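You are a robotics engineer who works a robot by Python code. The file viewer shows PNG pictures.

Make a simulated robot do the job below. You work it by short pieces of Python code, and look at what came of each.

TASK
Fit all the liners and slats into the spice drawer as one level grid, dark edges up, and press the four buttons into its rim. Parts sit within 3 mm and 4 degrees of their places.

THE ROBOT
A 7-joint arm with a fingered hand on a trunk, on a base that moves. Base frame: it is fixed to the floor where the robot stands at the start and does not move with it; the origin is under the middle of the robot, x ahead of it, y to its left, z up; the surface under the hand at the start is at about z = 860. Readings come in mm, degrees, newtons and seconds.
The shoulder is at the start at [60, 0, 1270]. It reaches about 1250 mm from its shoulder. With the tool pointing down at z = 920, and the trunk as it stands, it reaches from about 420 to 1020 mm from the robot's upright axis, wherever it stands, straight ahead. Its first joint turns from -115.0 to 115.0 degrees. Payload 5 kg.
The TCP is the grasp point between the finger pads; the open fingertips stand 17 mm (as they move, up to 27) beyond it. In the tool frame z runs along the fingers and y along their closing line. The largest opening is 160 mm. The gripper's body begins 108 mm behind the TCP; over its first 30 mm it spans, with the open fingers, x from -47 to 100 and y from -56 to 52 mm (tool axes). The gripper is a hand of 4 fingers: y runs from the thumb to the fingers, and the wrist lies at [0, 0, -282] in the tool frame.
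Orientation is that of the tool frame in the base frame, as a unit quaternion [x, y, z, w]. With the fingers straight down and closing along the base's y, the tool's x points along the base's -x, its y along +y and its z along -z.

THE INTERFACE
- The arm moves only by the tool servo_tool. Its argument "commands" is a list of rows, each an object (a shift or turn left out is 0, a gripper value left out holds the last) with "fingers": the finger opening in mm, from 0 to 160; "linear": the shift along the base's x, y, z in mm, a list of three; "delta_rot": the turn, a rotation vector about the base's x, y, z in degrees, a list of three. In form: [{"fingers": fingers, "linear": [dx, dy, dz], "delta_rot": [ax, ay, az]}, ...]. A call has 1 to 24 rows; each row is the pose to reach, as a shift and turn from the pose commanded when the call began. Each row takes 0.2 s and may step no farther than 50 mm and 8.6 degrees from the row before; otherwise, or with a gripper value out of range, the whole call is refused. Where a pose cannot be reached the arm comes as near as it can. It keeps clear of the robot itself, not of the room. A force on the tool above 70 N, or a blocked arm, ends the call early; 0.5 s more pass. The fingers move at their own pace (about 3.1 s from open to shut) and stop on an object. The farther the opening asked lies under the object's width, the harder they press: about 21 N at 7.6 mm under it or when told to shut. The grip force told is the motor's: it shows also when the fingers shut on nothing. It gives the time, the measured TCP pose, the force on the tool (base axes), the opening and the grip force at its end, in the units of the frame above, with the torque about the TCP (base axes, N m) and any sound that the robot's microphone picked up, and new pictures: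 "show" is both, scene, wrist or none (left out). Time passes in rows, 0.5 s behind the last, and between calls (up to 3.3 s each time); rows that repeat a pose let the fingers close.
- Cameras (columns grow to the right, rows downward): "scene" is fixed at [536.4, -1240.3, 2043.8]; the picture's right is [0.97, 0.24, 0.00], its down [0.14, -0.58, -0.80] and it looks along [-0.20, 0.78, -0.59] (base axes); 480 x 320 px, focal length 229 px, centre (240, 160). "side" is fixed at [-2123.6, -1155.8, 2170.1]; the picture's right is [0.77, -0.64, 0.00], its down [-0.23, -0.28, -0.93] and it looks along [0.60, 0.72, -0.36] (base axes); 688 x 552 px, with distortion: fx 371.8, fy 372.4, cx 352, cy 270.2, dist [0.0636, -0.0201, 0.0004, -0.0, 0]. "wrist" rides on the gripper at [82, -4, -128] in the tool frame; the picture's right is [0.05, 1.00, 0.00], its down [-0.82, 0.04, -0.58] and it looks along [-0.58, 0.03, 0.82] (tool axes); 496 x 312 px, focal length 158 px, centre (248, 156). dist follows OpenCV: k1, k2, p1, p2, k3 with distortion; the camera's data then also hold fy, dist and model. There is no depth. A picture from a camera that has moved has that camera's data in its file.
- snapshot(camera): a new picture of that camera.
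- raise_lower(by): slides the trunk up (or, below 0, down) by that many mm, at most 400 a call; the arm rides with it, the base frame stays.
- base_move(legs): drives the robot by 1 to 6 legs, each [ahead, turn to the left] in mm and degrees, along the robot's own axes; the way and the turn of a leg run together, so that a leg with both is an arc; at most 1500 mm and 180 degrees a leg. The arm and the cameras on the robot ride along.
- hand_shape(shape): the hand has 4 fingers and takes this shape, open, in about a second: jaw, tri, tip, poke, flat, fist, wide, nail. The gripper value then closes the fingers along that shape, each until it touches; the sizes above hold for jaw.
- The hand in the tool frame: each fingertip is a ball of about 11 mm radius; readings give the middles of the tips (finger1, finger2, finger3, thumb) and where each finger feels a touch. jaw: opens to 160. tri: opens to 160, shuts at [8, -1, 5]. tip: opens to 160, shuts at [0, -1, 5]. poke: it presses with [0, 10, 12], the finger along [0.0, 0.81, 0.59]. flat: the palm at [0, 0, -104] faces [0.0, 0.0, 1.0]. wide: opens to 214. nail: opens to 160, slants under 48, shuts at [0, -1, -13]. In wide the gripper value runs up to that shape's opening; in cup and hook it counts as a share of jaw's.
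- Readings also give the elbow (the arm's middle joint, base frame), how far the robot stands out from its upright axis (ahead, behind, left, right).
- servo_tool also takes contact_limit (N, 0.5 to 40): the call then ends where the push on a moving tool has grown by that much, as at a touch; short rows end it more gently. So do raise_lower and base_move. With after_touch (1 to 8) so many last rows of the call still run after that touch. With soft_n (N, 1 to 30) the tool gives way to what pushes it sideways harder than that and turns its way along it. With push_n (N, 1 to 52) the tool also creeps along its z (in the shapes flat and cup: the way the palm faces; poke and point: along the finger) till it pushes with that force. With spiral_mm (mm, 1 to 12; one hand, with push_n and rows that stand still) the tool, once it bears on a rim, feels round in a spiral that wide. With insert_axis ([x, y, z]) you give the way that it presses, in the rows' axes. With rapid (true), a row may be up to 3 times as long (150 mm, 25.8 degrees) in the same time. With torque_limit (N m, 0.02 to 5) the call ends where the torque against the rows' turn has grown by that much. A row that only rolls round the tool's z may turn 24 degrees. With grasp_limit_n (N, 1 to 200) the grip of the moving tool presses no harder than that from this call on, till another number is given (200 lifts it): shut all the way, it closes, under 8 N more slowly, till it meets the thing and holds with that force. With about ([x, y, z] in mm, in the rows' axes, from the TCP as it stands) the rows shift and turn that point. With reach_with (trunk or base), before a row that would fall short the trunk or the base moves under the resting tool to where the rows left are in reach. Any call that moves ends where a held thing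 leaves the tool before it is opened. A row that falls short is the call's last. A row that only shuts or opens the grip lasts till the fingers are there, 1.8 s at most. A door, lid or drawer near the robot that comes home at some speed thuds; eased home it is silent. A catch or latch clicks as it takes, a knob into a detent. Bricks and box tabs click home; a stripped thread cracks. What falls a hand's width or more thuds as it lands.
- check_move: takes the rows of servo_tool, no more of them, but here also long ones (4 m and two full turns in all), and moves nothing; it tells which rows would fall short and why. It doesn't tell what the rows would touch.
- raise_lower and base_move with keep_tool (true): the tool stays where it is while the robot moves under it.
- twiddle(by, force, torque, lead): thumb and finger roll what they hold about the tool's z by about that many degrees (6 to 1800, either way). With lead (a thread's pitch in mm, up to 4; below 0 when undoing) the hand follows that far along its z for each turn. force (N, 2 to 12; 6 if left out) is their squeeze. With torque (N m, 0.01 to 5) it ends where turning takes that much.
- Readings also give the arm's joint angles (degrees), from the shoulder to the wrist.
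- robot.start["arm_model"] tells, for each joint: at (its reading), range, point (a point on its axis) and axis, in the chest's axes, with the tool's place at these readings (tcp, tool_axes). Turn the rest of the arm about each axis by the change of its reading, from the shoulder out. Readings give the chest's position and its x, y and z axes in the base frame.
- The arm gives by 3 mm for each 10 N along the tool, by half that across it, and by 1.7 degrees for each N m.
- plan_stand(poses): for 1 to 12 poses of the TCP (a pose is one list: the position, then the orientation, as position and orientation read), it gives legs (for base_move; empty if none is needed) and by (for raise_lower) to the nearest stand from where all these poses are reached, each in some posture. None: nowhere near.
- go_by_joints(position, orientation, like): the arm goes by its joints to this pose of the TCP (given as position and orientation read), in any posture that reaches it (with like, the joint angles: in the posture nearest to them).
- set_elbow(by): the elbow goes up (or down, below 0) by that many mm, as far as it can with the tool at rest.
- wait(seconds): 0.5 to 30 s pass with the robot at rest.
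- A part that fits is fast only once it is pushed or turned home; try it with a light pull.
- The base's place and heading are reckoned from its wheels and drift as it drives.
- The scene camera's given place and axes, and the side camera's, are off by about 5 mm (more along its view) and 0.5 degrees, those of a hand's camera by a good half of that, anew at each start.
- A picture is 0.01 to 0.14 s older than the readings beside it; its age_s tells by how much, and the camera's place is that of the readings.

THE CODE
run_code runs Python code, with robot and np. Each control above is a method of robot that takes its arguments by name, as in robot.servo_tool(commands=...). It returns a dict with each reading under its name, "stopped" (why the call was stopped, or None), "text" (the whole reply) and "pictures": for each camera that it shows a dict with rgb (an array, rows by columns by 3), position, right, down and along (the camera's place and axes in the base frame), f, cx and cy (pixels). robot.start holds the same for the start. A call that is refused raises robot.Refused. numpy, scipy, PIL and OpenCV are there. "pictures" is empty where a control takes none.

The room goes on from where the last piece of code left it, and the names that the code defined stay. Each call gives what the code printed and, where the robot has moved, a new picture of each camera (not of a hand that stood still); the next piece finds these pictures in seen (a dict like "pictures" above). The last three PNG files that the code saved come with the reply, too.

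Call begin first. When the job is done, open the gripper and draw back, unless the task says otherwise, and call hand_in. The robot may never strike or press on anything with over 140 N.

Request:
begin()

```text
The code runs in /workdir/runs/start0.
t: 0.0
position: [485.8, -408.6, 1127.7]
orientation: [0.001, 1.0, 0.0, 0.0]
contact_force: [-0.1, 0.3, -0.5]
ft_torque: [0.01, 0.0, 0.02]
grip_width: 159.9
grasp_force: 0.0
shape: jaw
fingertips: [[30.8, 89.6, 7.0], [0.2, 89.5, 7.2], [-30.3, 90.0, 7.3], [-0.1, -92.0, 4.4]]
joint angles: [62.8, 25.2, 23.2, 112.3, -13.7, 45.1, -121.8]
elbow: [186.7, -210.7, 1704.4]
trunk travel left (down, up): [-625.0, 365.0]
robot x, y, heading: [2.0, 0.6, -0.1]
stands out: [555.0, 310.0, 350.0, 518.0]
chest position: [-1.0, -0.4, 1269.7]
chest axes: [[1.0, 0.0, 0.0], [0.0, 1.0, 0.0001], [0.0, -0.0001, 1.0]]
at 0 s; pictures: scene, wrist, side
```

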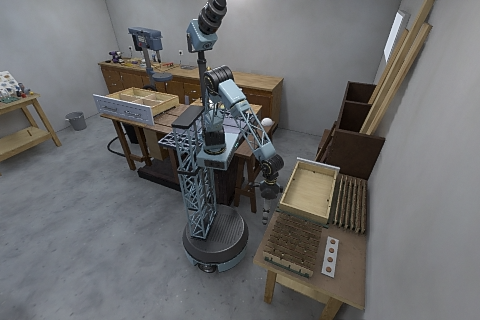

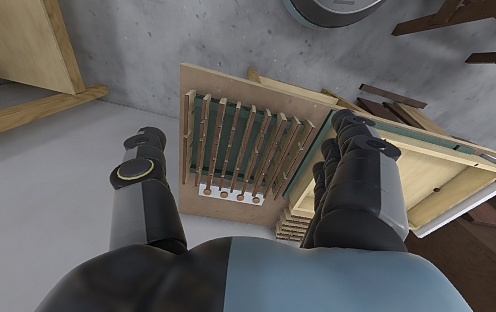

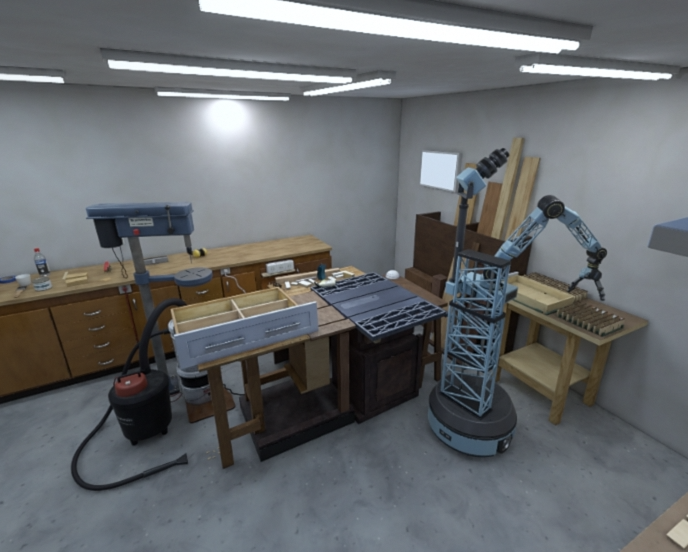

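```python
from PIL import Image
import cv2, json
print(robot.start.keys())
for k,v in robot.start.items():
    if k not in ('pictures','text'): print(k, v)
for k,p in robot.start['pictures'].items():
    print(k,{a:b for a,b in p.items() if a!='rgb'})
def save(rgb,name,crop=None,s=3):
    im=Image.fromarray(rgb)
    if crop: im=im.crop(crop)
    im=im.resize((int(im.width*s),int(im.height*s)),Image.BICUBIC)
    im.save(name)
P=robot.start['pictures']
save(P['scene']['rgb'],'a.png',(240,140,400,320),6)
save(P['wrist']['rgb'],'b.png',None,3)
```

```text
dict_keys(['stopped', 'text', 't', 'position', 'orientation', 'contact_force', 'ft_torque', 'grip_width', 'grasp_force', 'shape', 'fingertips', 'joint angles', 'elbow', 'trunk travel left (down, up)', 'robot x, y, heading', 'stands out', 'chest position', 'chest axes', 'pictures', 'arm_model'])
stopped None
t 0.0
position [485.8, -408.6, 1127.7]
orientation [0.001, 1.0, 0.0, 0.0]
contact_force [-0.1, 0.3, -0.5]
ft_torque [0.01, 0.0, 0.02]
grip_width 159.9
grasp_force 0.0
shape jaw
fingertips [[30.8, 89.6, 7.0], [0.2, 89.5, 7.2], [-30.3, 90.0, 7.3], [-0.1, -92.0, 4.4]]
joint angles [62.8, 25.2, 23.2, 112.3, -13.7, 45.1, -121.8]
elbow [186.7, -210.7, 1704.4]
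trunk travel left (down, up) [-625.0, 365.0]
robot x, y, heading [2.0, 0.6, -0.1]
stands out [555.0, 310.0, 350.0, 518.0]
chest position [-1.0, -0.4, 1269.7]
chest axes [[1.0, 0.0, 0.0], [0.0, 1.0, 0.0001], [0.0, -0.0001, 1.0]]
arm_model {'at': [62.82, 25.22, 23.24, 112.28, -13.74, 45.15, -121.81], 'range': [[-112.0, 112.0], [-18.0, 155.0], [-147.0, 147.0], [2.0, 147.0], [-164.0, 164.0], [-115.0, 115.0], [-172.0, 172.0]], 'point': [[59.9, 0.1, -99.9], [59.9, 0.1, 0.1], [89.1, -56.6, 135.6], [188.6, -213.2, 434.8], [297.2, -292.6, 360.6], [486.0, -409.8, 139.6], [486.0, -409.8, 69.6]], 'axis': [[0.0, -0.0001, -1.0], [0.8896, 0.4568, 0.0], [0.1946, -0.3789, 0.9047], [0.6543, 0.7373, 0.1681], [0.6024, -0.3739, -0.7052], [0.527, 0.8498, -0.0004], [-0.0001, -0.0003, -1.0]], 'slides': [False, False, False, False, False, False, False], 'tcp': [486.0, -409.9, -142.1], 'tool_axes': [[-1.0, 0.0, 0.0001], [0.0, 1.0, -0.0003], [-0.0001, -0.0003, -1.0]]}
scene {'position': array([  536.4, -1240.3,  2043.8]), 'right': array([0.9699, 0.2436, 0.    ]), 'down': array([ 0.1449, -0.5771, -0.8037]), 'along': array([-0.1958,  0.7795, -0.595 ]), 'f': 229.2, 'cx': 240.0, 'cy': 160.0, 'age_s': 0.034}
wrist {'position': array([ 403. , -413.6, 1254.9]), 'right': array([-5.230e-02,  9.987e-01, -2.000e-04]), 'down': array([0.8158, 0.0429, 0.5767]), 'along': array([ 0.5759,  0.0299, -0.8169]), 'f': 158.2, 'cx': 248.0, 'cy': 156.0, 'age_s': 0.02}
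side {'position': array([-2123.6, -1155.8,  2170.1]), 'right': array([ 0.7681, -0.6403,  0.    ]), 'down': array([-0.2329, -0.2794, -0.9315]), 'along': array([ 0.5965,  0.7155, -0.3637]), 'f': 371.8, 'cx': 352.0, 'cy': 270.2, 'fy': 372.4, 'dist': array([ 0.0636, -0.0201,  0.0004, -0.    ,  0.    ]), 'model': 'radial', 'age_s': 0.037}
at 0 s; pictures: a.png, b.png
```

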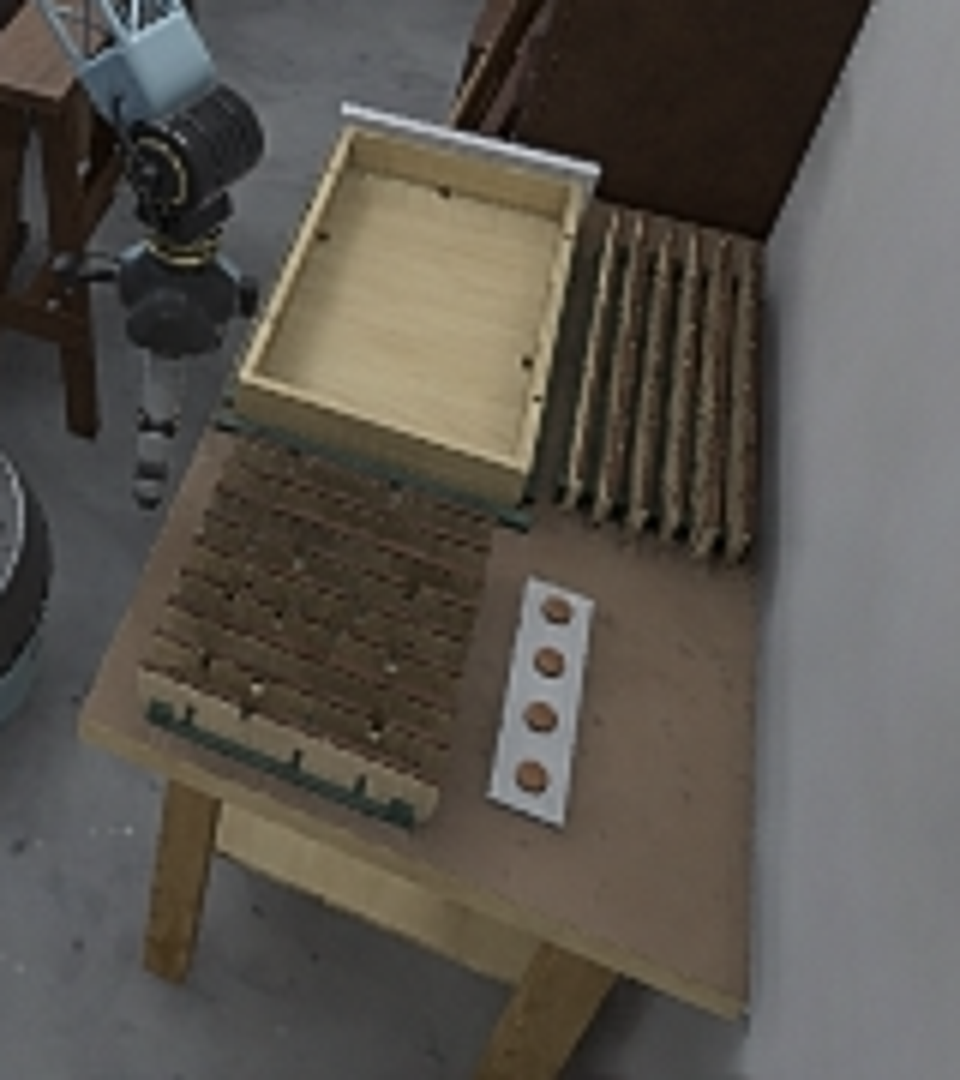

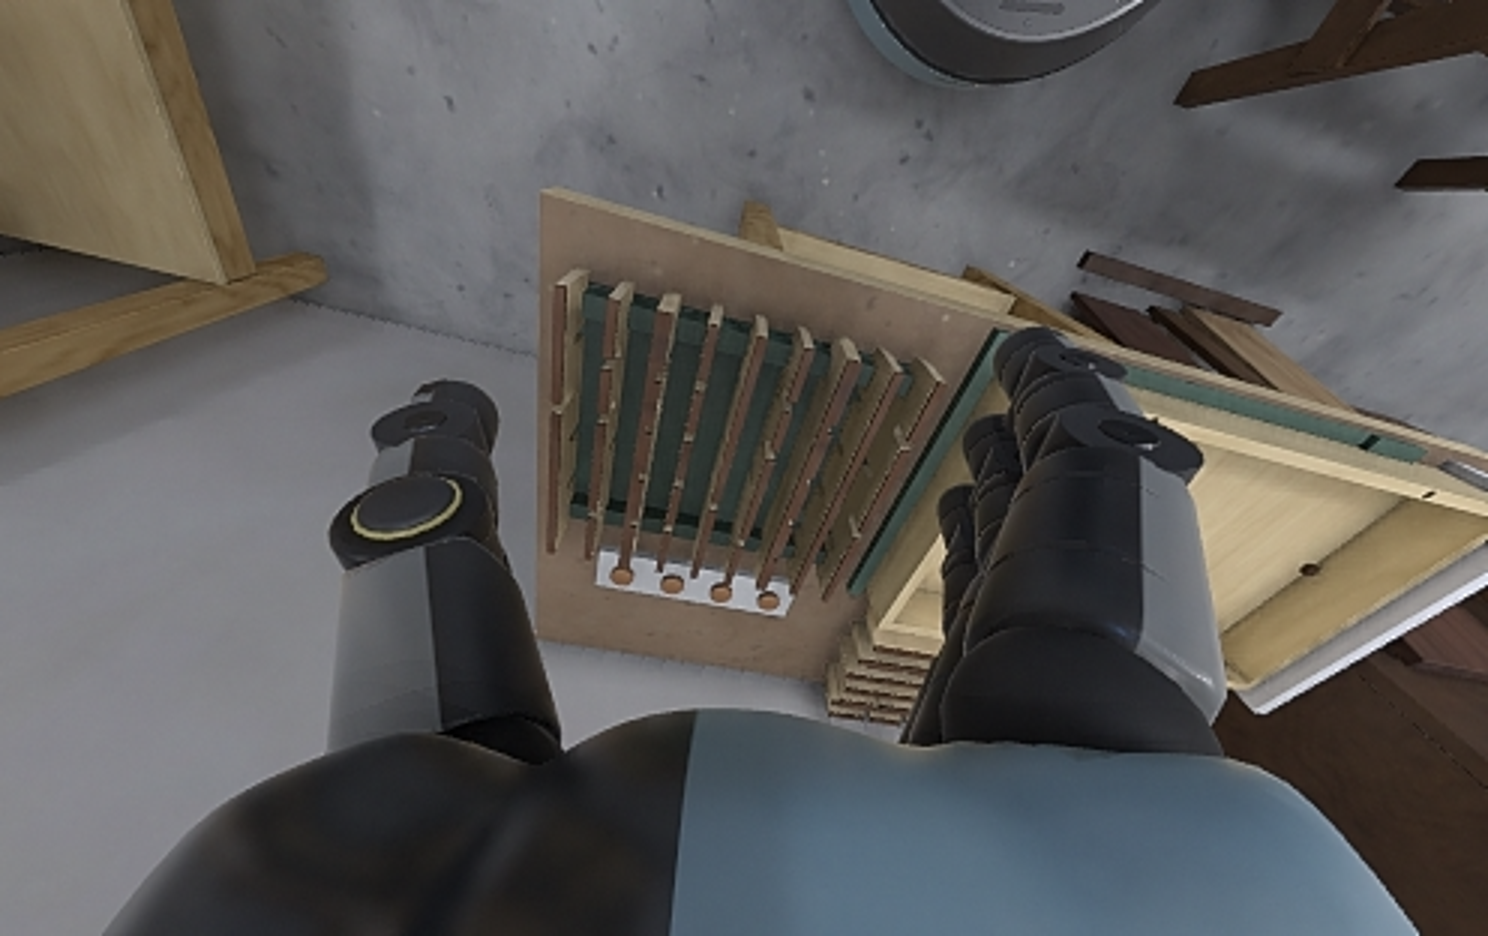

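```python
import time, pickle
from scipy.spatial.transform import Rotation as Rot
from PIL import ImageDraw
np.set_printoptions(precision=2,suppress=True,linewidth=160)
S={'last':robot.start}
def upd(r):
    S['last']=r
    return r
def pos(): return np.array(S['last']['position'],float)
def ori(): return Rot.from_quat(S['last']['orientation'])
def brief(r=None):
    r=r or S['last']
    print('t',r.get('t'),'p',r.get('position'),'q',r.get('orientation'),'F',r.get('contact_force'),'T',r.get('ft_torque'),'w',r.get('grip_width'),'gf',r.get('grasp_force'),'stop',r.get('stopped'))
def proj(p,X):
    X=np.atleast_2d(np.array(X,float))-p['position']
    z=X@p['along']
    return np.stack([p['cx']+p['f']*(X@p['right'])/z, p['cy']+p['f']*(X@p['down'])/z],-1)
def ray(p,u,v):
    d=p['along']+p['right']*(u-p['cx'])/p['f']+p['down']*(v-p['cy'])/p['f']
    return d/np.linalg.norm(d)
def onz(p,u,v,z):
    d=ray(p,u,v); t=(z-p['position'][2])/d[2]
    return p['position']+t*d
sc=P['scene'];wr=P['wrist']
def sA(u,v,z): return onz(sc,240+u/6,140+v/6,z)
for n,(u,v,z) in dict(t0=(80,715,860),t1=(745,1000,860),t2=(765,240,860),d0=(240,378,930),d1=(530,472,930),d2=(582,182,930),d3=(347,127,930),b0=(532,775,865),b3=(557,608,865),ra=(140,668,915),rb=(437,790,915),rc=(235,445,915),rd=(493,520,915),B0=(570,490,915),B1=(745,545,915),B2=(615,212,915),B3=(752,235,915)).items():
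    print(n,sA(u,v,z))
for n,(u,v,z) in dict(t0=(542,192,860),t1=(537,635,860),b0=(622,575,865),b3=(768,600,865),r0=(562,285,915),r1=(552,552,915)).items():
    print(n,onz(wr,u/3,v/3,z))
```

```text
t0 [ 440.11 -557.22  860.  ]
t1 [ 987.12 -661.71  860.  ]
t2 [1170.69  298.61  860.  ]
d0 [ 537.37 -174.35  930.  ]
d1 [ 835.59 -230.9   930.  ]
d2 [926.71 271.11 930.  ]
d3 [628.74 317.72 930.  ]
b0 [ 835.89 -518.33  865.  ]
b3 [ 869.15 -338.48  865.  ]
ra [ 487.91 -531.97  915.  ]
rb [ 745.79 -581.55  915.  ]
rc [ 542.42 -255.59  915.  ]
rd [ 800.7  -288.29  915.  ]
B0 [ 877.58 -231.22  915.  ]
B1 [1037.52 -259.08  915.  ]
B2 [967.27 238.34 915.  ]
B3 [1127.36  233.24  915.  ]
t0 [ 445.41 -557.59  860.  ]
t1 [ 972.8  -664.86  860.  ]
b0 [ 841.97 -536.87  865.  ]
b3 [ 878.21 -358.76  865.  ]
r0 [ 495.04 -534.5   915.  ]
r1 [ 755.6  -587.91  915.  ]
at 0 s; pictures: none, as the robot has not moved
```

```python
import os
os.makedirs('img',exist_ok=True)
R0=Rot.from_quat([0,1,0,0])
def Rz(a): return Rot.from_euler('z',a,degrees=True)
def Rx(a): return Rot.from_euler('x',a,degrees=True)
def Ry(a): return Rot.from_euler('y',a,degrees=True)
def down(yaw=0,tilt=0,roll=0):
    # yaw about base z; tilt>0 swings camera view toward vertical
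    return Rz(yaw)*Ry(tilt)*Rx(roll)*R0
def rows_to(p,R=None,step=40,astep=7.5,p0=None,R0_=None,n=None):
    p0=pos() if p0 is None else p0
    Ra=ori() if R0_ is None else R0_
    d=np.array(p,float)-p0
    rv=np.zeros(3) if R is None else np.degrees((R*Ra.inv()).as_rotvec())
    if n is None: n=int(max(1,np.ceil(np.linalg.norm(d)/step),np.ceil(np.linalg.norm(rv)/astep)))
    return [dict(linear=(d*(i+1)/n).tolist(),delta_rot=(rv*(i+1)/n).tolist()) for i in range(n)]
def goto(p,R=None,fingers=None,step=40,astep=7.5,hold=0,**kw):
    for it in range(6):
        rows=rows_to(p,R,step,astep)
        more=len(rows)+hold>24
        rows=rows[:20] if more else rows+[dict(rows[-1]) for _ in range(hold)]
        if fingers is not None:
            for r_ in rows: r_['fingers']=fingers
        r=upd(robot.servo_tool(commands=rows,**kw))
        if r['stopped']: print('STOPPED',r['stopped']); return r
        if not more: break
    return r
def chk(p,R):
    r=robot.check_move(commands=rows_to(p,R,n=4)); print(r['text'])
SH=[]
def snap(cam='wrist',tag=''):
    r=robot.snapshot(camera=cam)
    p=r['pictures'][cam]
    p=dict(p); p['tcp']=pos(); p['q']=ori().as_quat(); p['tag']=tag;p['cam']=cam
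    SH.append(p)
    return p
def show(p,name='a.png',crop=None,s=3): save(p['rgb'],name,crop,s)
r=robot.snapshot(camera='wrist'); print(r.keys(), r['text'])
chk([650,-400,1150],down(-11,20))
chk([1080,0,930],down(-11+90,0))
chk([1080,0,930],down(-11-90,0))
chk([1080,0,930],down(-11,0))
```

```text
dict_keys(['stopped', 'text', 'taken', 'pictures']) taken
every row is in reach
fingertips at the last pose, as now bent (base frame): [[637.0, -307.0, 1154.0], [665.0, -313.0, 1144.0], [693.0, -318.0, 1133.0], [632.0, -491.0, 1146.0]]
would fall short: row 4 (row 4: the arm is stretched; short by 75.0 mm and 8.0 degrees; no clear posture reaches the last pose from here; it does with the base 200.0 mm ahead and 0.0 to the left; it does with the tool turned by [-6.0, -29.0, 0.0] degrees about the base axes; with reach_with the robot looks for a place from which the rows are in reach)
fingertips at the last pose, as now bent (base frame): [[986.0, -14.0, 923.0], [992.0, 16.0, 923.0], [998.0, 45.0, 923.0], [1171.0, -19.0, 926.0]]
would fall short: row 4 (row 4: the arm is stretched; short by 75.0 mm and 10.0 degrees; no clear posture reaches the last pose from here; it does with the base 200.0 mm ahead and 0.0 to the left; it does with the tool turned by [-6.0, -29.0, 0.0] degrees about the base axes; with reach_with the robot looks for a place from which the rows are in reach)
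fingertips at the last pose, as now bent (base frame): [[1174.0, 11.0, 923.0], [1169.0, -18.0, 923.0], [1163.0, -48.0, 923.0], [990.0, 16.0, 926.0]]
would fall short: row 4 (row 4: the arm is stretched; short by 75.0 mm and 1.0 degrees; no clear posture reaches the last pose from here; it does with the base 200.0 mm ahead and 0.0 to the left; it does with the tool turned by [-6.0, -29.0, 0.0] degrees about the base axes; with reach_with the robot looks for a place from which the rows are in reach)
fingertips at the last pose, as now bent (base frame): [[1068.0, 93.0, 923.0], [1097.0, 87.0, 923.0], [1127.0, 81.0, 923.0], [1063.0, -92.0, 926.0]]
at 0 s; pictures: scene, wrist, side
```

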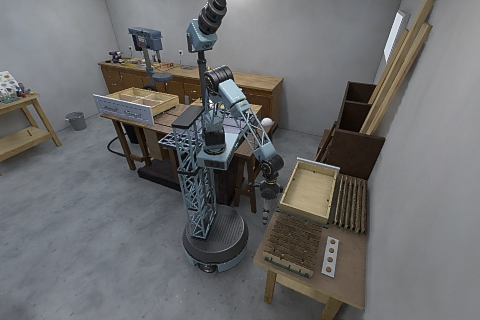

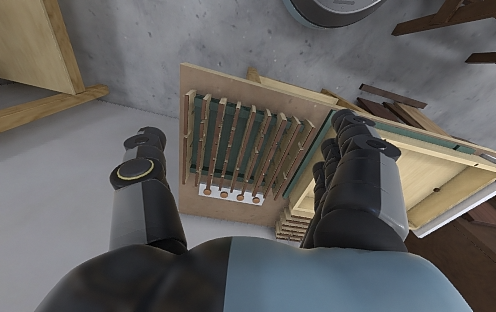

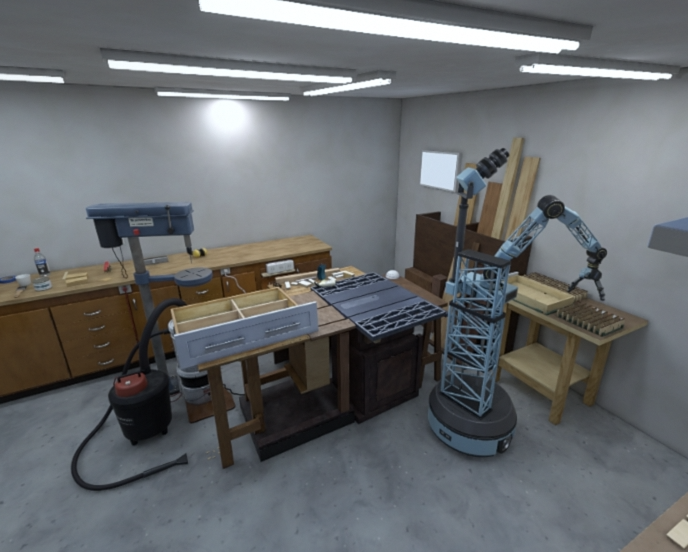

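```python
r=upd(robot.hand_shape(shape='wide')); brief()
goto([640,-410,1020],down(-11,20),fingers=214); brief()
p=snap(tag='rackA'); show(p,'a.png')
goto([720,40,1100],down(-11,20)); brief()
p=snap(tag='drawer'); show(p,'b.png')
```

```text
t 0.9 p [485.8, -408.6, 1127.7] q [0.001, 1.0, 0.0, 0.0] F [-0.3, -0.1, -0.3] T [0.02, 0.02, -0.01] w 211.0 gf 0.2 stop None
t 2.4 p [640.7, -410.8, 1020.4] q [0.093, 0.98, 0.019, -0.174] F [-0.5, 0.0, 0.0] T [-0.02, -0.01, 0.05] w 212.4 gf 0.0 stop None
t 5.3 p [718.3, 38.6, 1099.7] q [0.094, 0.981, 0.015, -0.171] F [0.7, 0.0, 0.0] T [-0.02, 0.01, 0.03] w 212.4 gf 0.2 stop None
at 5 s; pictures: scene, wrist, side, a.png, b.png
```

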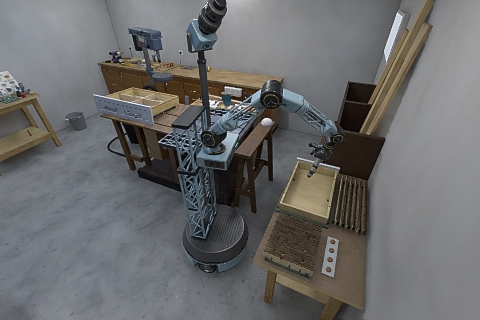

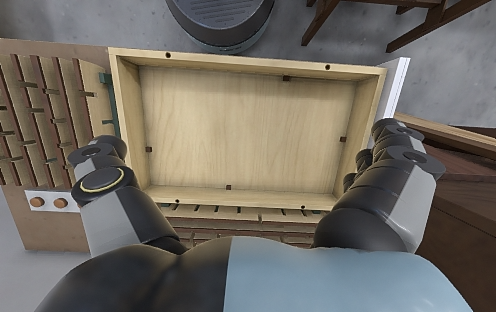

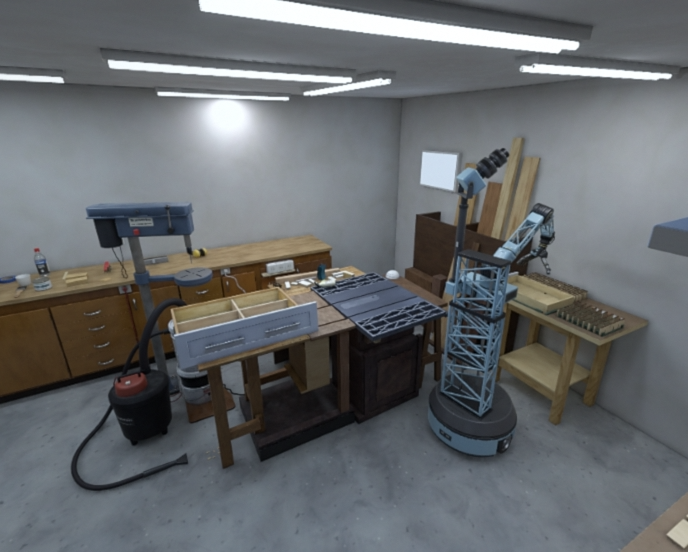

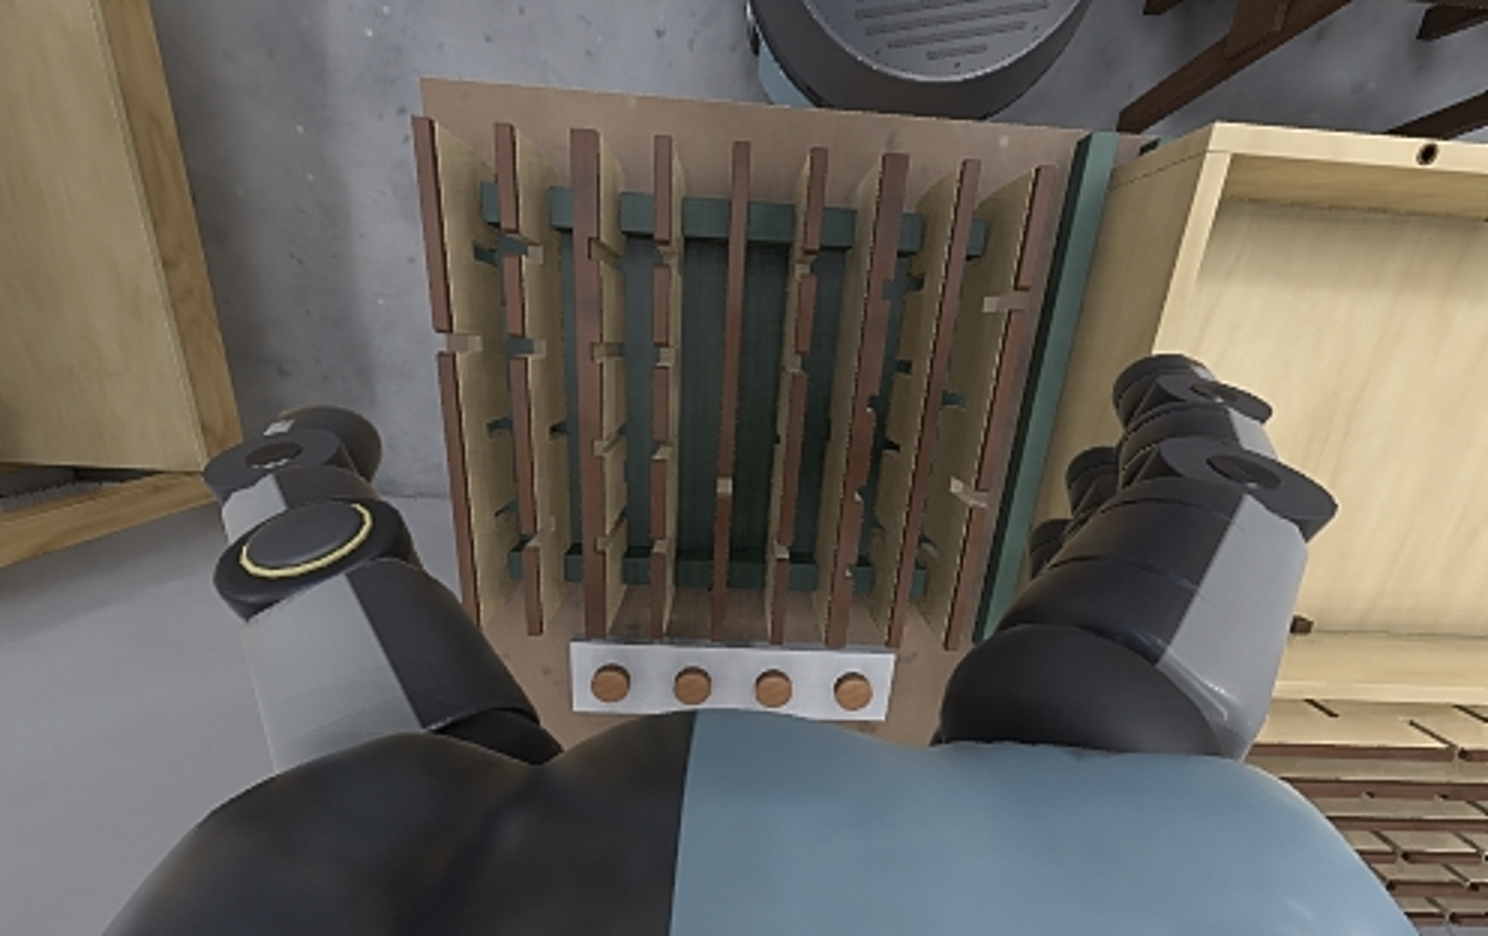

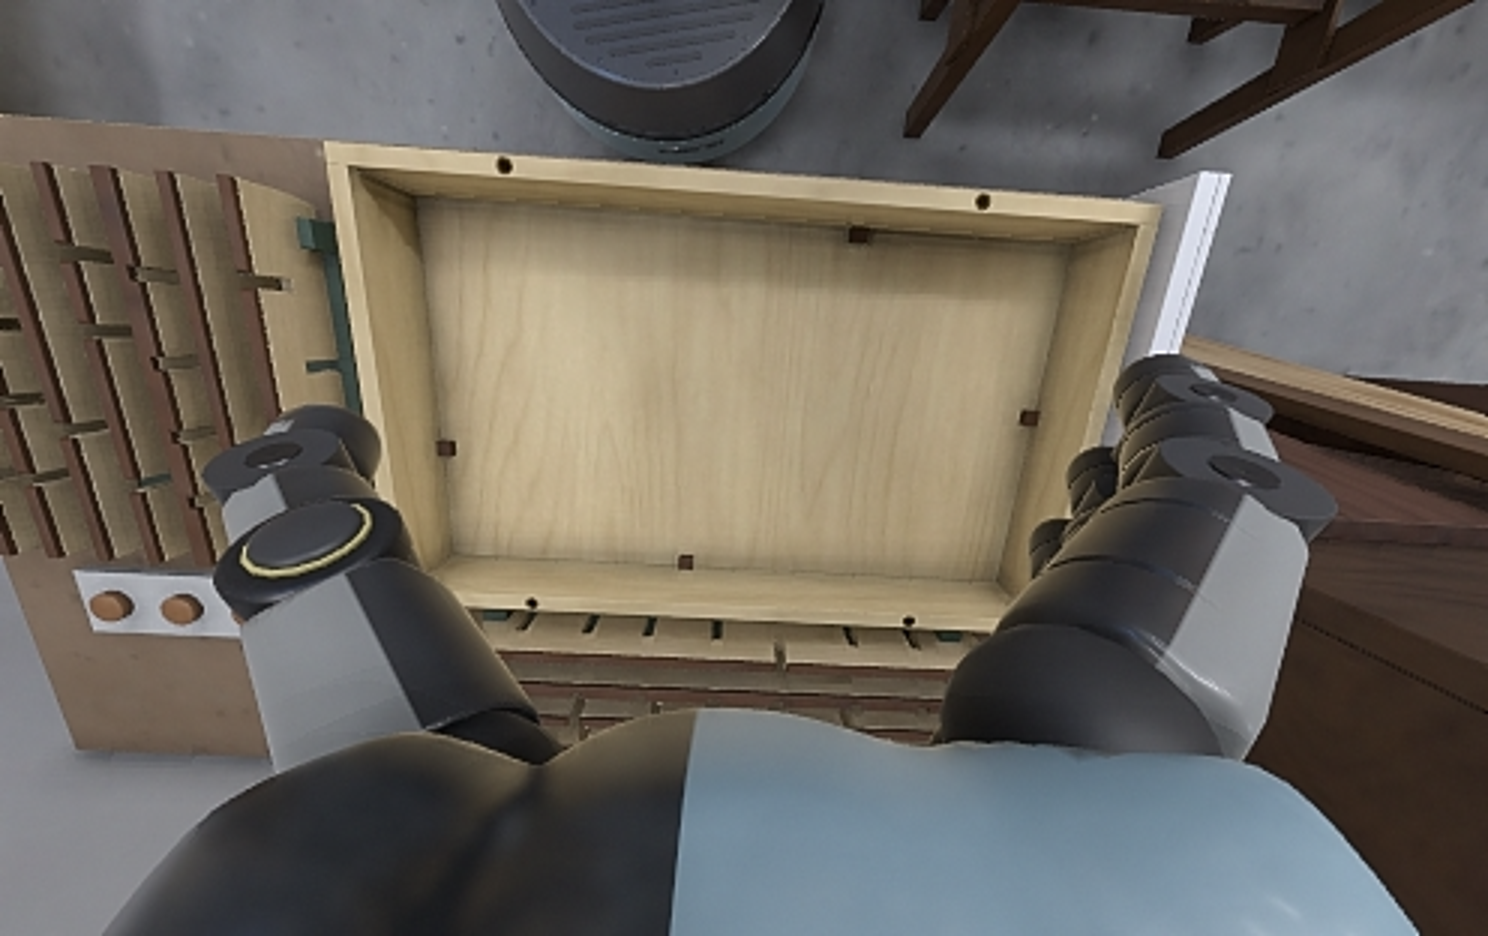

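```python
def chk(p,R):
    r=robot.check_move(commands=rows_to(p,R,n=6)); print(np.round(p),r['text'].split('\n')[0][:300])
for dx in (120,):
    for pp,yaw in [((560,-90,950),-11),((560,-90,1050),-11),((598,70,930),79),((598,70,930),-101),((598,70,1080),-101),((598,70,1080),79),((1080,0,930),79),((1080,0,930),-101),((1080,0,1080),79),((850,-530,880),-11),((620,-560,920),-11),((620,-560,920),169),((730,50,930),169),((730,50,930),-191)]:
        print(yaw,end=' '); chk(np.array(pp)-[dx,0,0],down(yaw))
print(S['last']['text'])
```

```text
-11 [440 -90 950] every row is in reach
-11 [ 440  -90 1050] every row is in reach
79 [478  70 930] every row is in reach
-101 [478  70 930] every row is in reach
-101 [ 478   70 1080] every row is in reach
79 [ 478   70 1080] every row is in reach
79 [960   0 930] every row is in reach
-101 [960   0 930] every row is in reach
79 [ 960    0 1080] every row is in reach
-11 [ 730 -530  880] every row is in reach
-11 [ 500 -560  920] every row is in reach
169 [ 500 -560  920] would fall short: row 5, 6 (row 5: joint 7 at its end (1 is at the shoulder); short by 112.0 mm and 30.0 degrees; another posture of the arm reaches the last pose; with reach_with the robot looks for a place from which the rows are in reach)
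169 [610  50 930] would fall short: row 6 (row 6: joint 7 at its end (1 is at the shoulder); short by 20.0 mm and 18.0 degrees; another posture of the arm reaches the last pose; with reach_with the robot looks for a place from which the rows are in reach)
-191 [610  50 930] would fall short: row 6 (row 6: joint 7 at its end (1 is at the shoulder); short by 20.0 mm and 18.0 degrees; another posture of the arm reaches the last pose; with reach_with the robot looks for a place from which the rows are in reach)
t: 5.3
position: [718.3, 38.6, 1099.7]
orientation: [0.094, 0.981, 0.015, -0.171]
contact_force: [0.7, 0.0, 0.0]
ft_torque: [-0.02, 0.01, 0.03]
grip_width: 212.4
grasp_force: 0.2
shape: wide
fingertips: [[30.2, 117.8, -11.0], [0.2, 117.6, -11.1], [-29.2, 118.1, -11.4], [0.3, -120.9, -15.9]]
joint angles: [12.9, 43.5, 22.2, 86.6, -10.1, 71.9, -68.1]
elbow: [426.9, -64.5, 1603.9]
joints allow a turn about the tool's z of: [290.0, -140.0]
trunk travel left (down, up): [-625.0, 365.0]
robot x, y, heading: [2.0, 0.6, -0.1]
stands out: [872.0, 310.0, 350.0, 350.0]
chest position: [-1.0, -0.5, 1269.7]
chest axes: [[1.0, -0.0002, -0.0001], [0.0002, 1.0, 0.0002], [0.0001, -0.0002, 1.0]]
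at 5 s; pictures: scene, wrist, side
```

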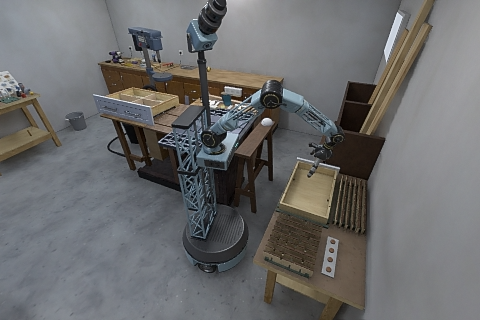

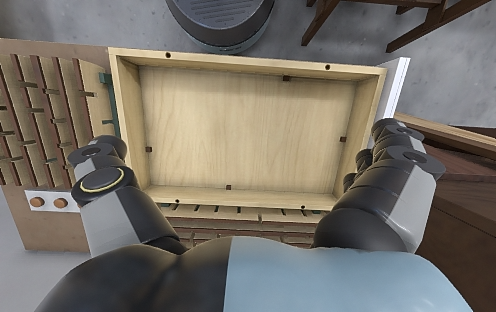

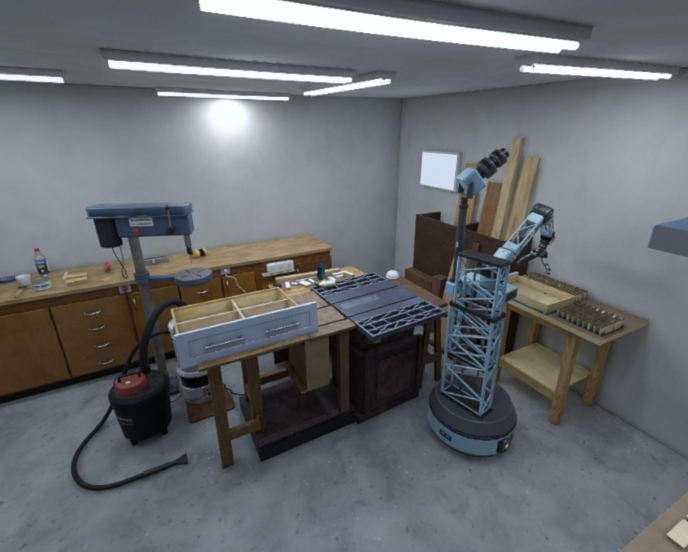

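```python
p=SH[-1]
for u,v in [(912,135),(1165,155),(930,18),(660,160)]: print(onz(p,u/3,v/3,0))
```

```text
[302.41 502.57   0.  ]
[ 422.89 1086.97    0.  ]
[ 86.95 551.41   0.  ]
[273.82 -77.4    0.  ]
at 5 s; pictures: none, as the robot has not moved
```

```python
goto([680,20,1130],down(-11,20))
r=upd(robot.base_move(legs=[[120,0]])); print(r['text'])
SH.clear()
goto([930,0,1090],down(-11,10)); brief()
p=snap(tag='rackB'); show(p,'a.png')
```

```text
t: 7.8
position: [798.6, 19.7, 1128.7]
orientation: [0.098, 0.98, 0.016, -0.172]
contact_force: [0.6, 0.5, 0.2]
ft_torque: [0.0, -0.03, 0.0]
grip_width: 212.4
grasp_force: 0.1
shape: wide
fingertips: [[30.2, 117.8, -11.0], [0.2, 117.6, -11.1], [-29.2, 118.1, -11.4], [0.3, -120.9, -15.9]]
joint angles: [15.7, 37.9, 22.9, 92.8, -8.9, 71.3, -69.4]
elbow: [508.4, -75.3, 1639.9]
trunk travel left (down, up): [-625.0, 365.0]
robot x, y, heading: [116.4, 0.4, -0.1]
stands out: [833.0, 310.0, 350.0, 350.0]
chest position: [118.7, 0.5, 1269.6]
chest axes: [[1.0, -0.0017, 0.0002], [0.0017, 1.0, 0.0], [-0.0002, 0.0, 1.0]]
t 9.3 p [928.2, 1.0, 1087.1] q [0.095, 0.992, 0.008, -0.087] F [0.6, -0.1, -0.4] T [-0.01, 0.02, -0.03] w 212.4 gf 0.1 stop None
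at 9 s; pictures: scene, wrist, side, a.png
```

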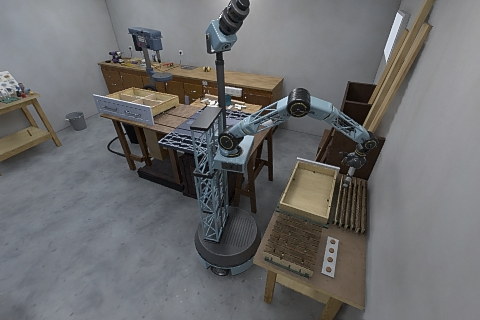

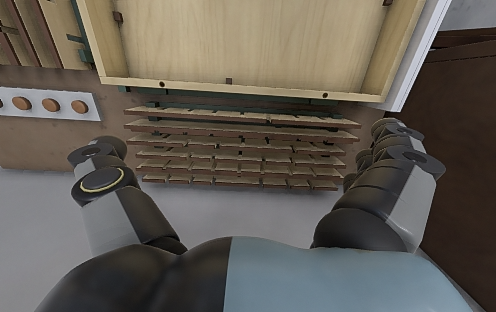

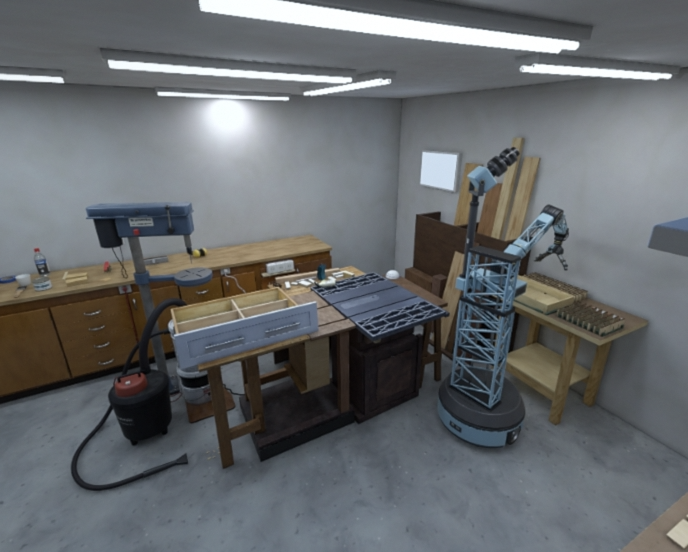

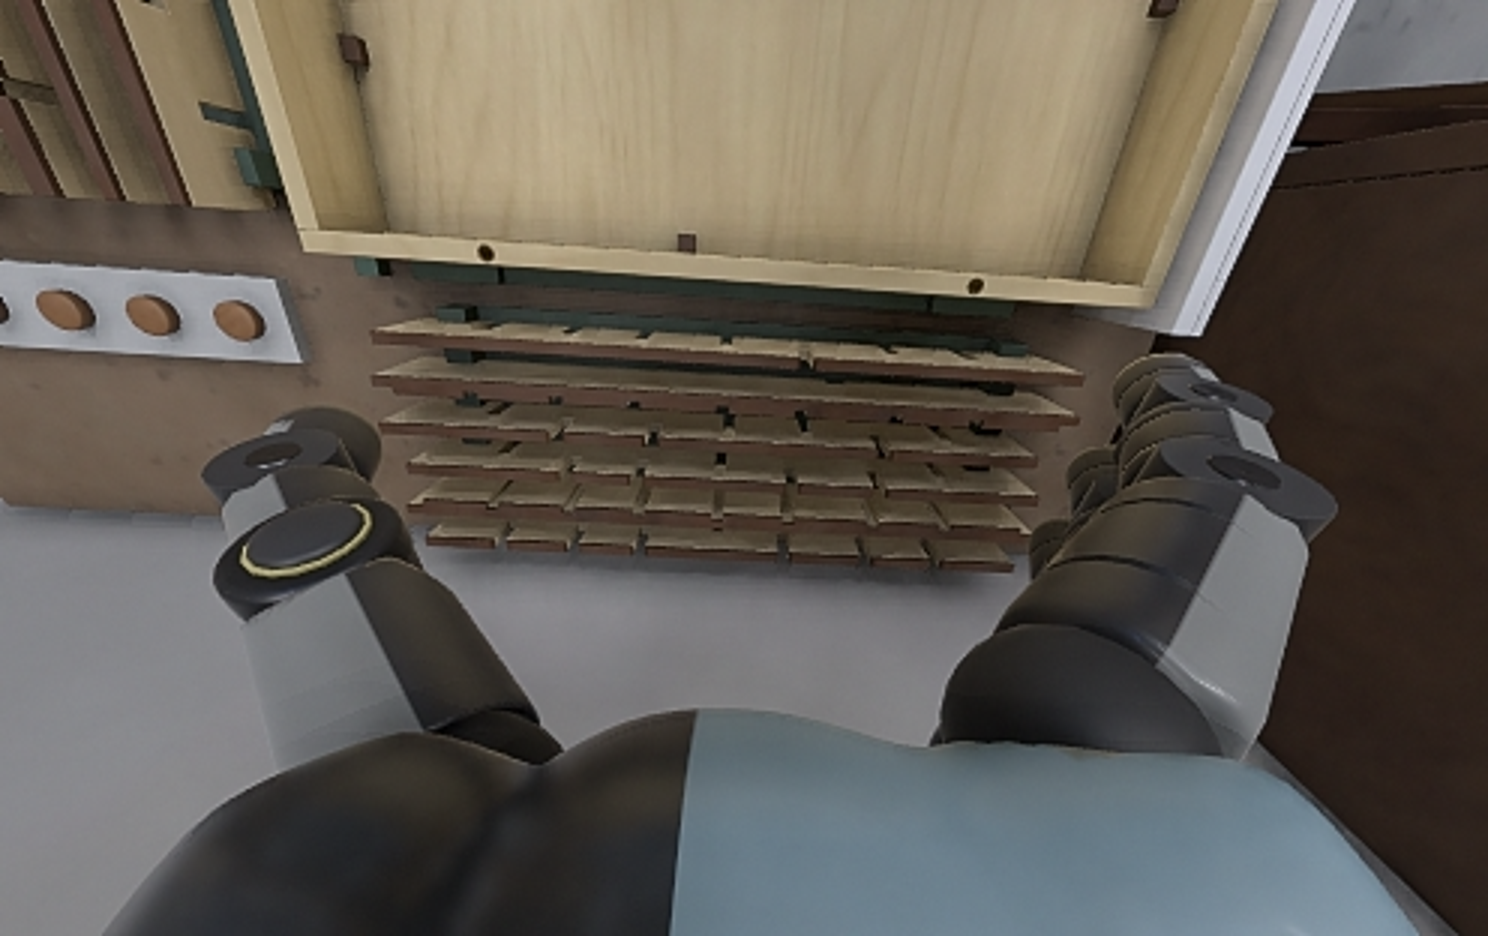

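```python
S['yaw']=-11
def gy(p,yaw=None,tilt=0,roll=0,**kw):
    yaw=S['yaw'] if yaw is None else yaw
    p=np.array(p,float); p0=pos(); y0=S['yaw']
    n=int(np.ceil(abs(yaw-y0)/100)) or 1
    for i in range(n):
        a=(i+1)/n
        r=goto(p0+(p-p0)*a,down(y0+(yaw-y0)*a,tilt,roll),**kw)
        if r['stopped']: break
        S['yaw']=y0+(yaw-y0)*a
    return r
t0=time.time()
C=np.array([732,42,0.])
def Bv(u,v,z=0,yaw=-10.5): return C+Rz(yaw).apply([u,v,z])
views=[((0,0,1100),-11,20),((20,-120,1020),-11,25),((20,120,1030),-11,25),((-60,0,1050),-11,0),((0,-30,1100),79,20),((0,-150,1030),79,10),((0,120,1050),79,25),((0,0,1100),-11,30),((0,30,1100),-101,20),((0,130,1040),-101,10),((0,-130,1030),-101,25),((0,0,1100),-191,10),((0,-100,1040),-191,10),((0,100,1040),-191,10)]
for (u,v,z),yaw,tilt in views:
    r=gy(Bv(u,v,z),yaw,tilt,hold=2)
    p=snap(tag='dr'); print(len(SH)-1,pos(),yaw,tilt,r['joint angles'],r['stopped'])
print(time.time()-t0)
def sheet(idx,name,cols=3,s=1):
    ims=[SH[i]['rgb'] for i in idx]
    while len(ims)%cols: ims.append(ims[0]*0)
    a=np.vstack([np.hstack(ims[i:i+cols]) for i in range(0,len(ims),cols)])
    save(a,name,None,s)
sheet(range(1,15),'a.png')
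```

```text
1 [ 733.4   38.6 1102.4] -11 20 [16.0, 33.8, 23.6, 104.6, -8.0, 63.4, -68.4] None
2 [ 729.6  -77.2 1021.2] -11 25 [22.6, 42.9, 19.2, 101.2, -11.9, 63.6, -76.5] None
3 [ 772.7  155.4 1031.1] -11 25 [5.3, 47.1, 23.5, 92.6, -7.1, 66.4, -60.0] None
4 [ 671.7   53.3 1050.1] -11 0 [10.5, 23.9, 19.3, 128.1, -16.0, 29.7, -58.5] None
5 [ 727.2   13.8 1100.3] 79 20 [15.0, 29.9, 32.0, 115.1, -40.9, 56.7, -126.1] None
6 [ 706.5 -108.6 1026.7] 79 10 [30.5, 32.1, 29.2, 122.1, -43.1, 38.3, -137.4] None
7 [ 752.8  161.6 1051.6] 79 25 [-2.7, 41.4, 30.2, 103.7, -43.0, 65.3, -112.5] None
8 [ 733.5   42.1 1099.9] -11 30 [12.2, 38.8, 18.9, 97.7, -3.6, 74.1, -71.3] None
9 [ 736.3   71.2 1100.2] -101 20 [9.6, 23.3, 8.4, 120.8, 28.7, 36.6, -14.1] None
10 [ 755.9  168.  1038.5] -101 10 [-11.3, 30.7, 1.1, 116.1, 17.2, 30.1, 8.3] None
11 [ 708.1  -83.4 1029.1] -101 25 [32.8, 32.0, 13.7, 121.3, 30.4, 36.0, -36.3] None
12 [ 731.6   42.6 1102.8] -191 10 [-28.0, 20.7, -25.3, 125.1, 12.9, 26.7, 95.1] None
13 [ 712.3  -56.3 1039.4] -191 10 [-9.8, 25.1, -17.4, 128.9, 20.1, 18.3, 76.9] None
14 [ 753.6  140.6 1041. ] -191 10 [-36.6, 30.5, -24.7, 120.4, 19.1, 23.9, 100.0] None
24.143967866897583
at 39 s; pictures: scene, wrist, side, a.png
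```

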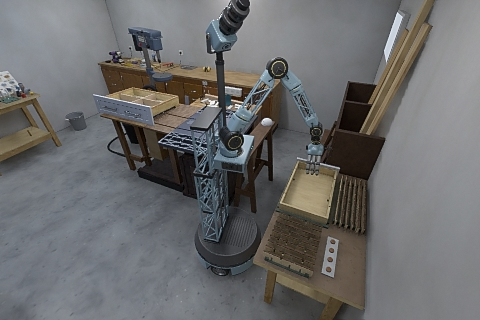

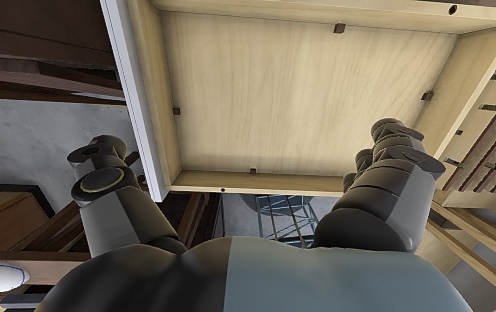

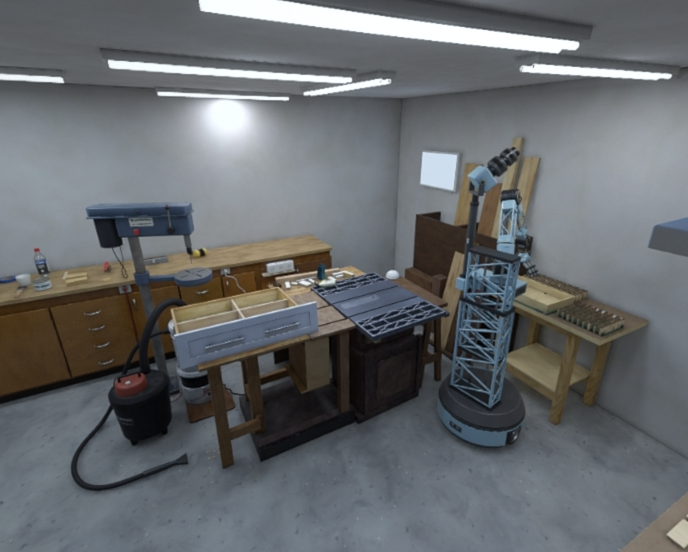

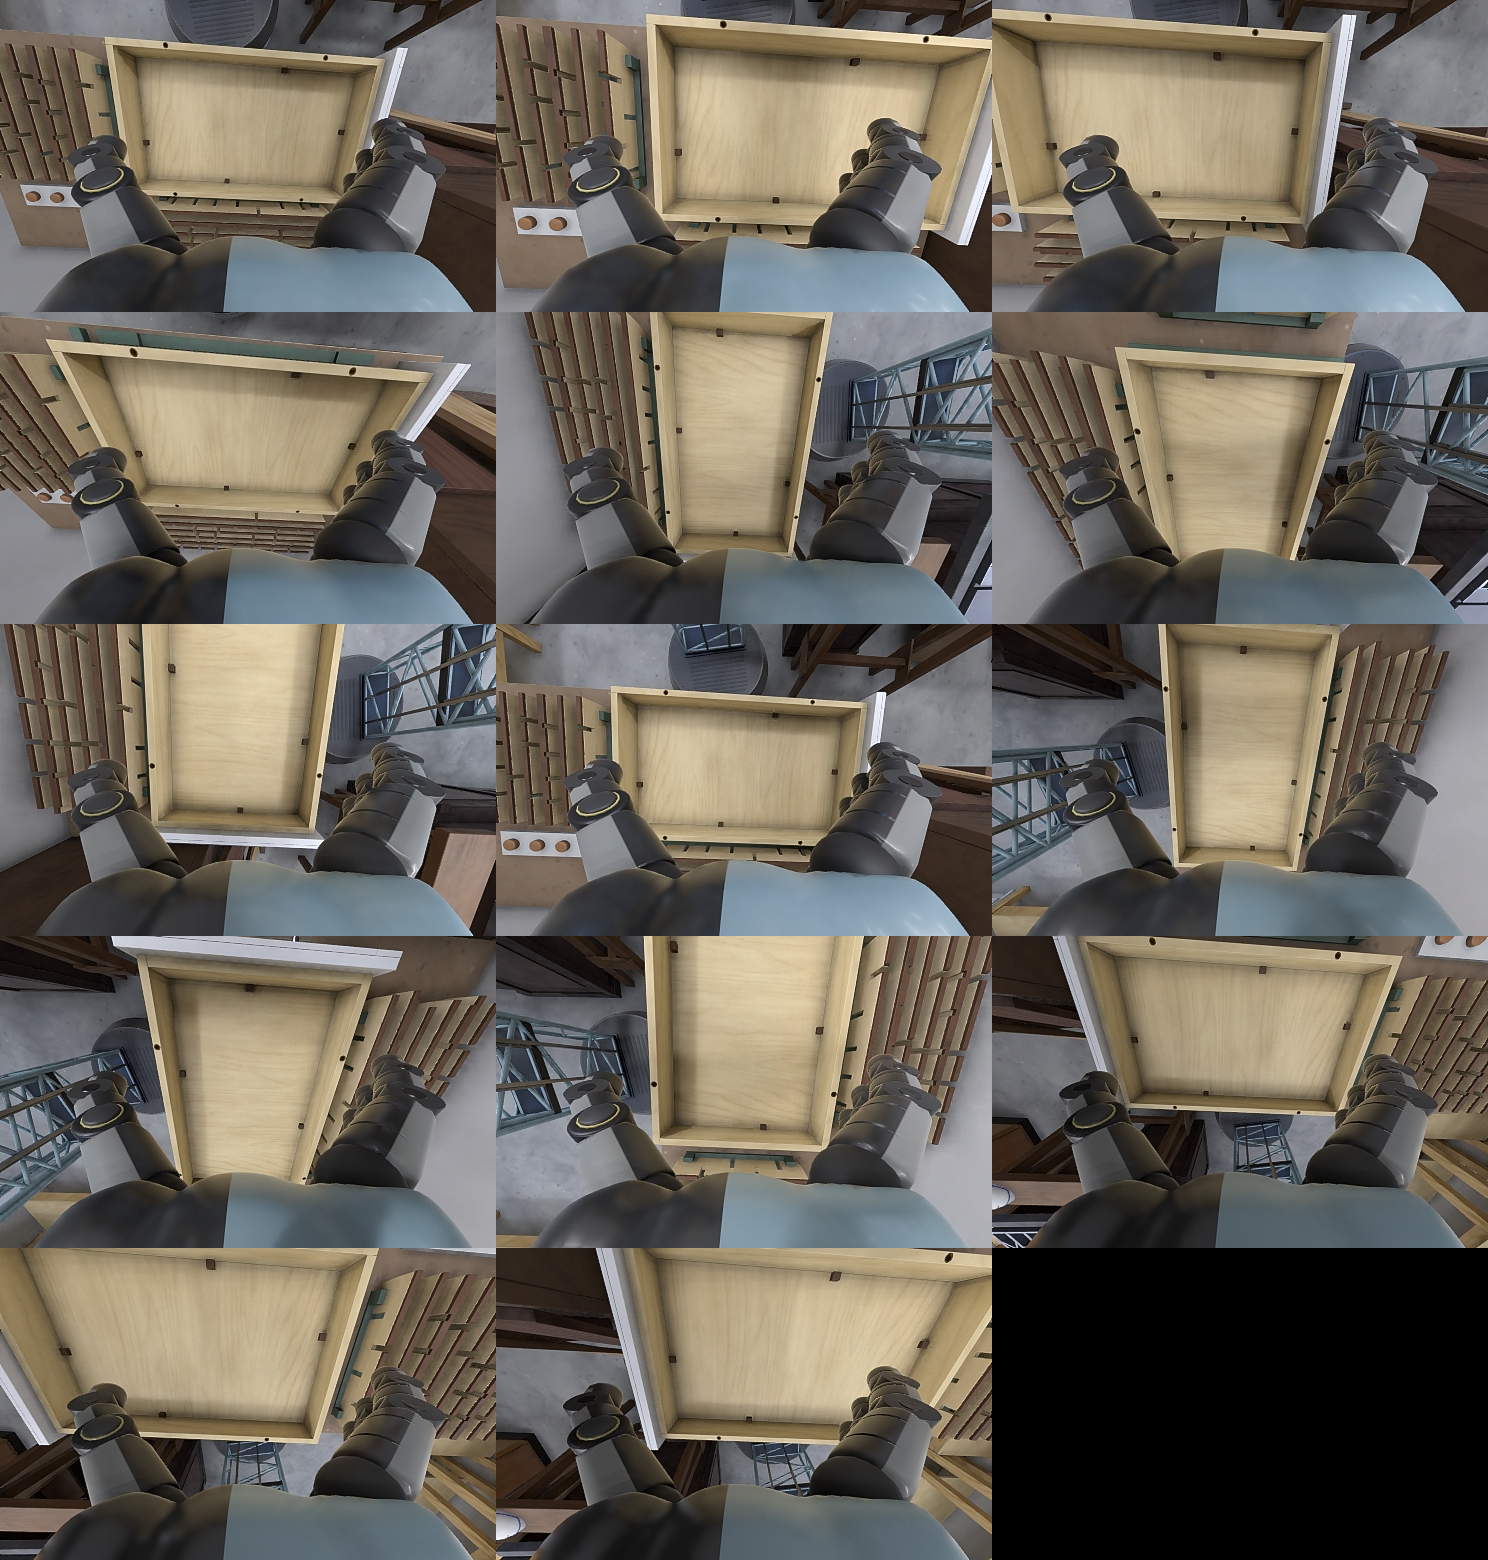

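```python
from scipy.optimize import least_squares
from scipy import ndimage as ndi
def tri(obs):
    A=np.zeros((3,3));b=np.zeros(3)
    for p,u,v in obs:
        d=ray(p,u,v);M=np.eye(3)-np.outer(d,d);A+=M;b+=M@p['position']
    return np.linalg.solve(A,b)
F0={'h_ns':tri([(SH[1],165,45),(SH[5],818-496,379-312),(SH[11],653-496,1083-936)]),
'h_nn':tri([(SH[1],325,57),(SH[5],795-496,517-312),(SH[9],1164-992,688-624)]),
'h_fs':tri([(SH[1],175,194),(SH[6],1137-992,431-312),(SH[11],833-496,1094-936)]),
'h_fn':tri([(SH[1],300,200),(SH[7],151,765-624),(SH[9],1330-992,699-624)]),
'k_n':tri([(SH[1],284,70),(SH[5],786-496,483-312)]),
'k_f':tri([(SH[1],226,181),(SH[5],679-496,430-312)]),
'k_s':tri([(SH[1],146,143),(SH[5],719-496,332-312)]),
'k_N':tri([(SH[1],341,132),(SH[5],735-496,533-312)])}
for k,v in F0.items(): print(k,v)
# check the camera-in-tool transform
for i in (1,5,9,12):
    p=SH[i];R=Rot.from_quat(p['q']); print(R.inv().apply(p['position']-p['tcp']),R.inv().apply(p['right']).round(4).tolist(),R.inv().apply(p['along']).round(4).tolist())
tiles=[]
for i in range(1,15):
    row=[]
    for k,X in F0.items():
        u,v=proj(SH[i],X)[0]
        M=np.array([[1/6,0,u-9],[0,1/6,v-9]])
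        t=cv2.warpAffine(SH[i]['rgb'],M,(108,108),flags=cv2.WARP_INVERSE_MAP|cv2.INTER_CUBIC)
        t[54,50:59]=(255,0,0);t[50:59,54]=(255,0,0)
        row.append(t)
    tiles.append(np.vstack(row))
save(np.hstack(tiles),'a.png',None,1)
```

```text
h_ns [574.94 -74.85 942.86]
h_nn [622.17 207.59 920.1 ]
h_fs [ 850.12 -134.88  933.62]
h_fn [922.8  145.22 913.6 ]
k_n [624.31 142.65 860.26]
k_f [860.43 -28.78 879.92]
k_s [ 738.77 -207.66  862.67]
k_N [782.82 277.94 851.97]
[  83.71   -2.7  -126.75] [0.0527, 0.9987, 0.0025] [-0.5774, 0.0283, 0.816]
[  81.5    -4.25 -128.19] [0.0539, 0.9986, -0.0001] [-0.5768, 0.0313, 0.8162]
[  80.97   -5.07 -127.56] [0.0501, 0.9987, -0.003] [-0.5744, 0.0312, 0.8179]
[  81.34   -5.8  -128.26] [0.056, 0.9984, -0.0029] [-0.5766, 0.0347, 0.8162]
at 39 s; pictures: a.png
```

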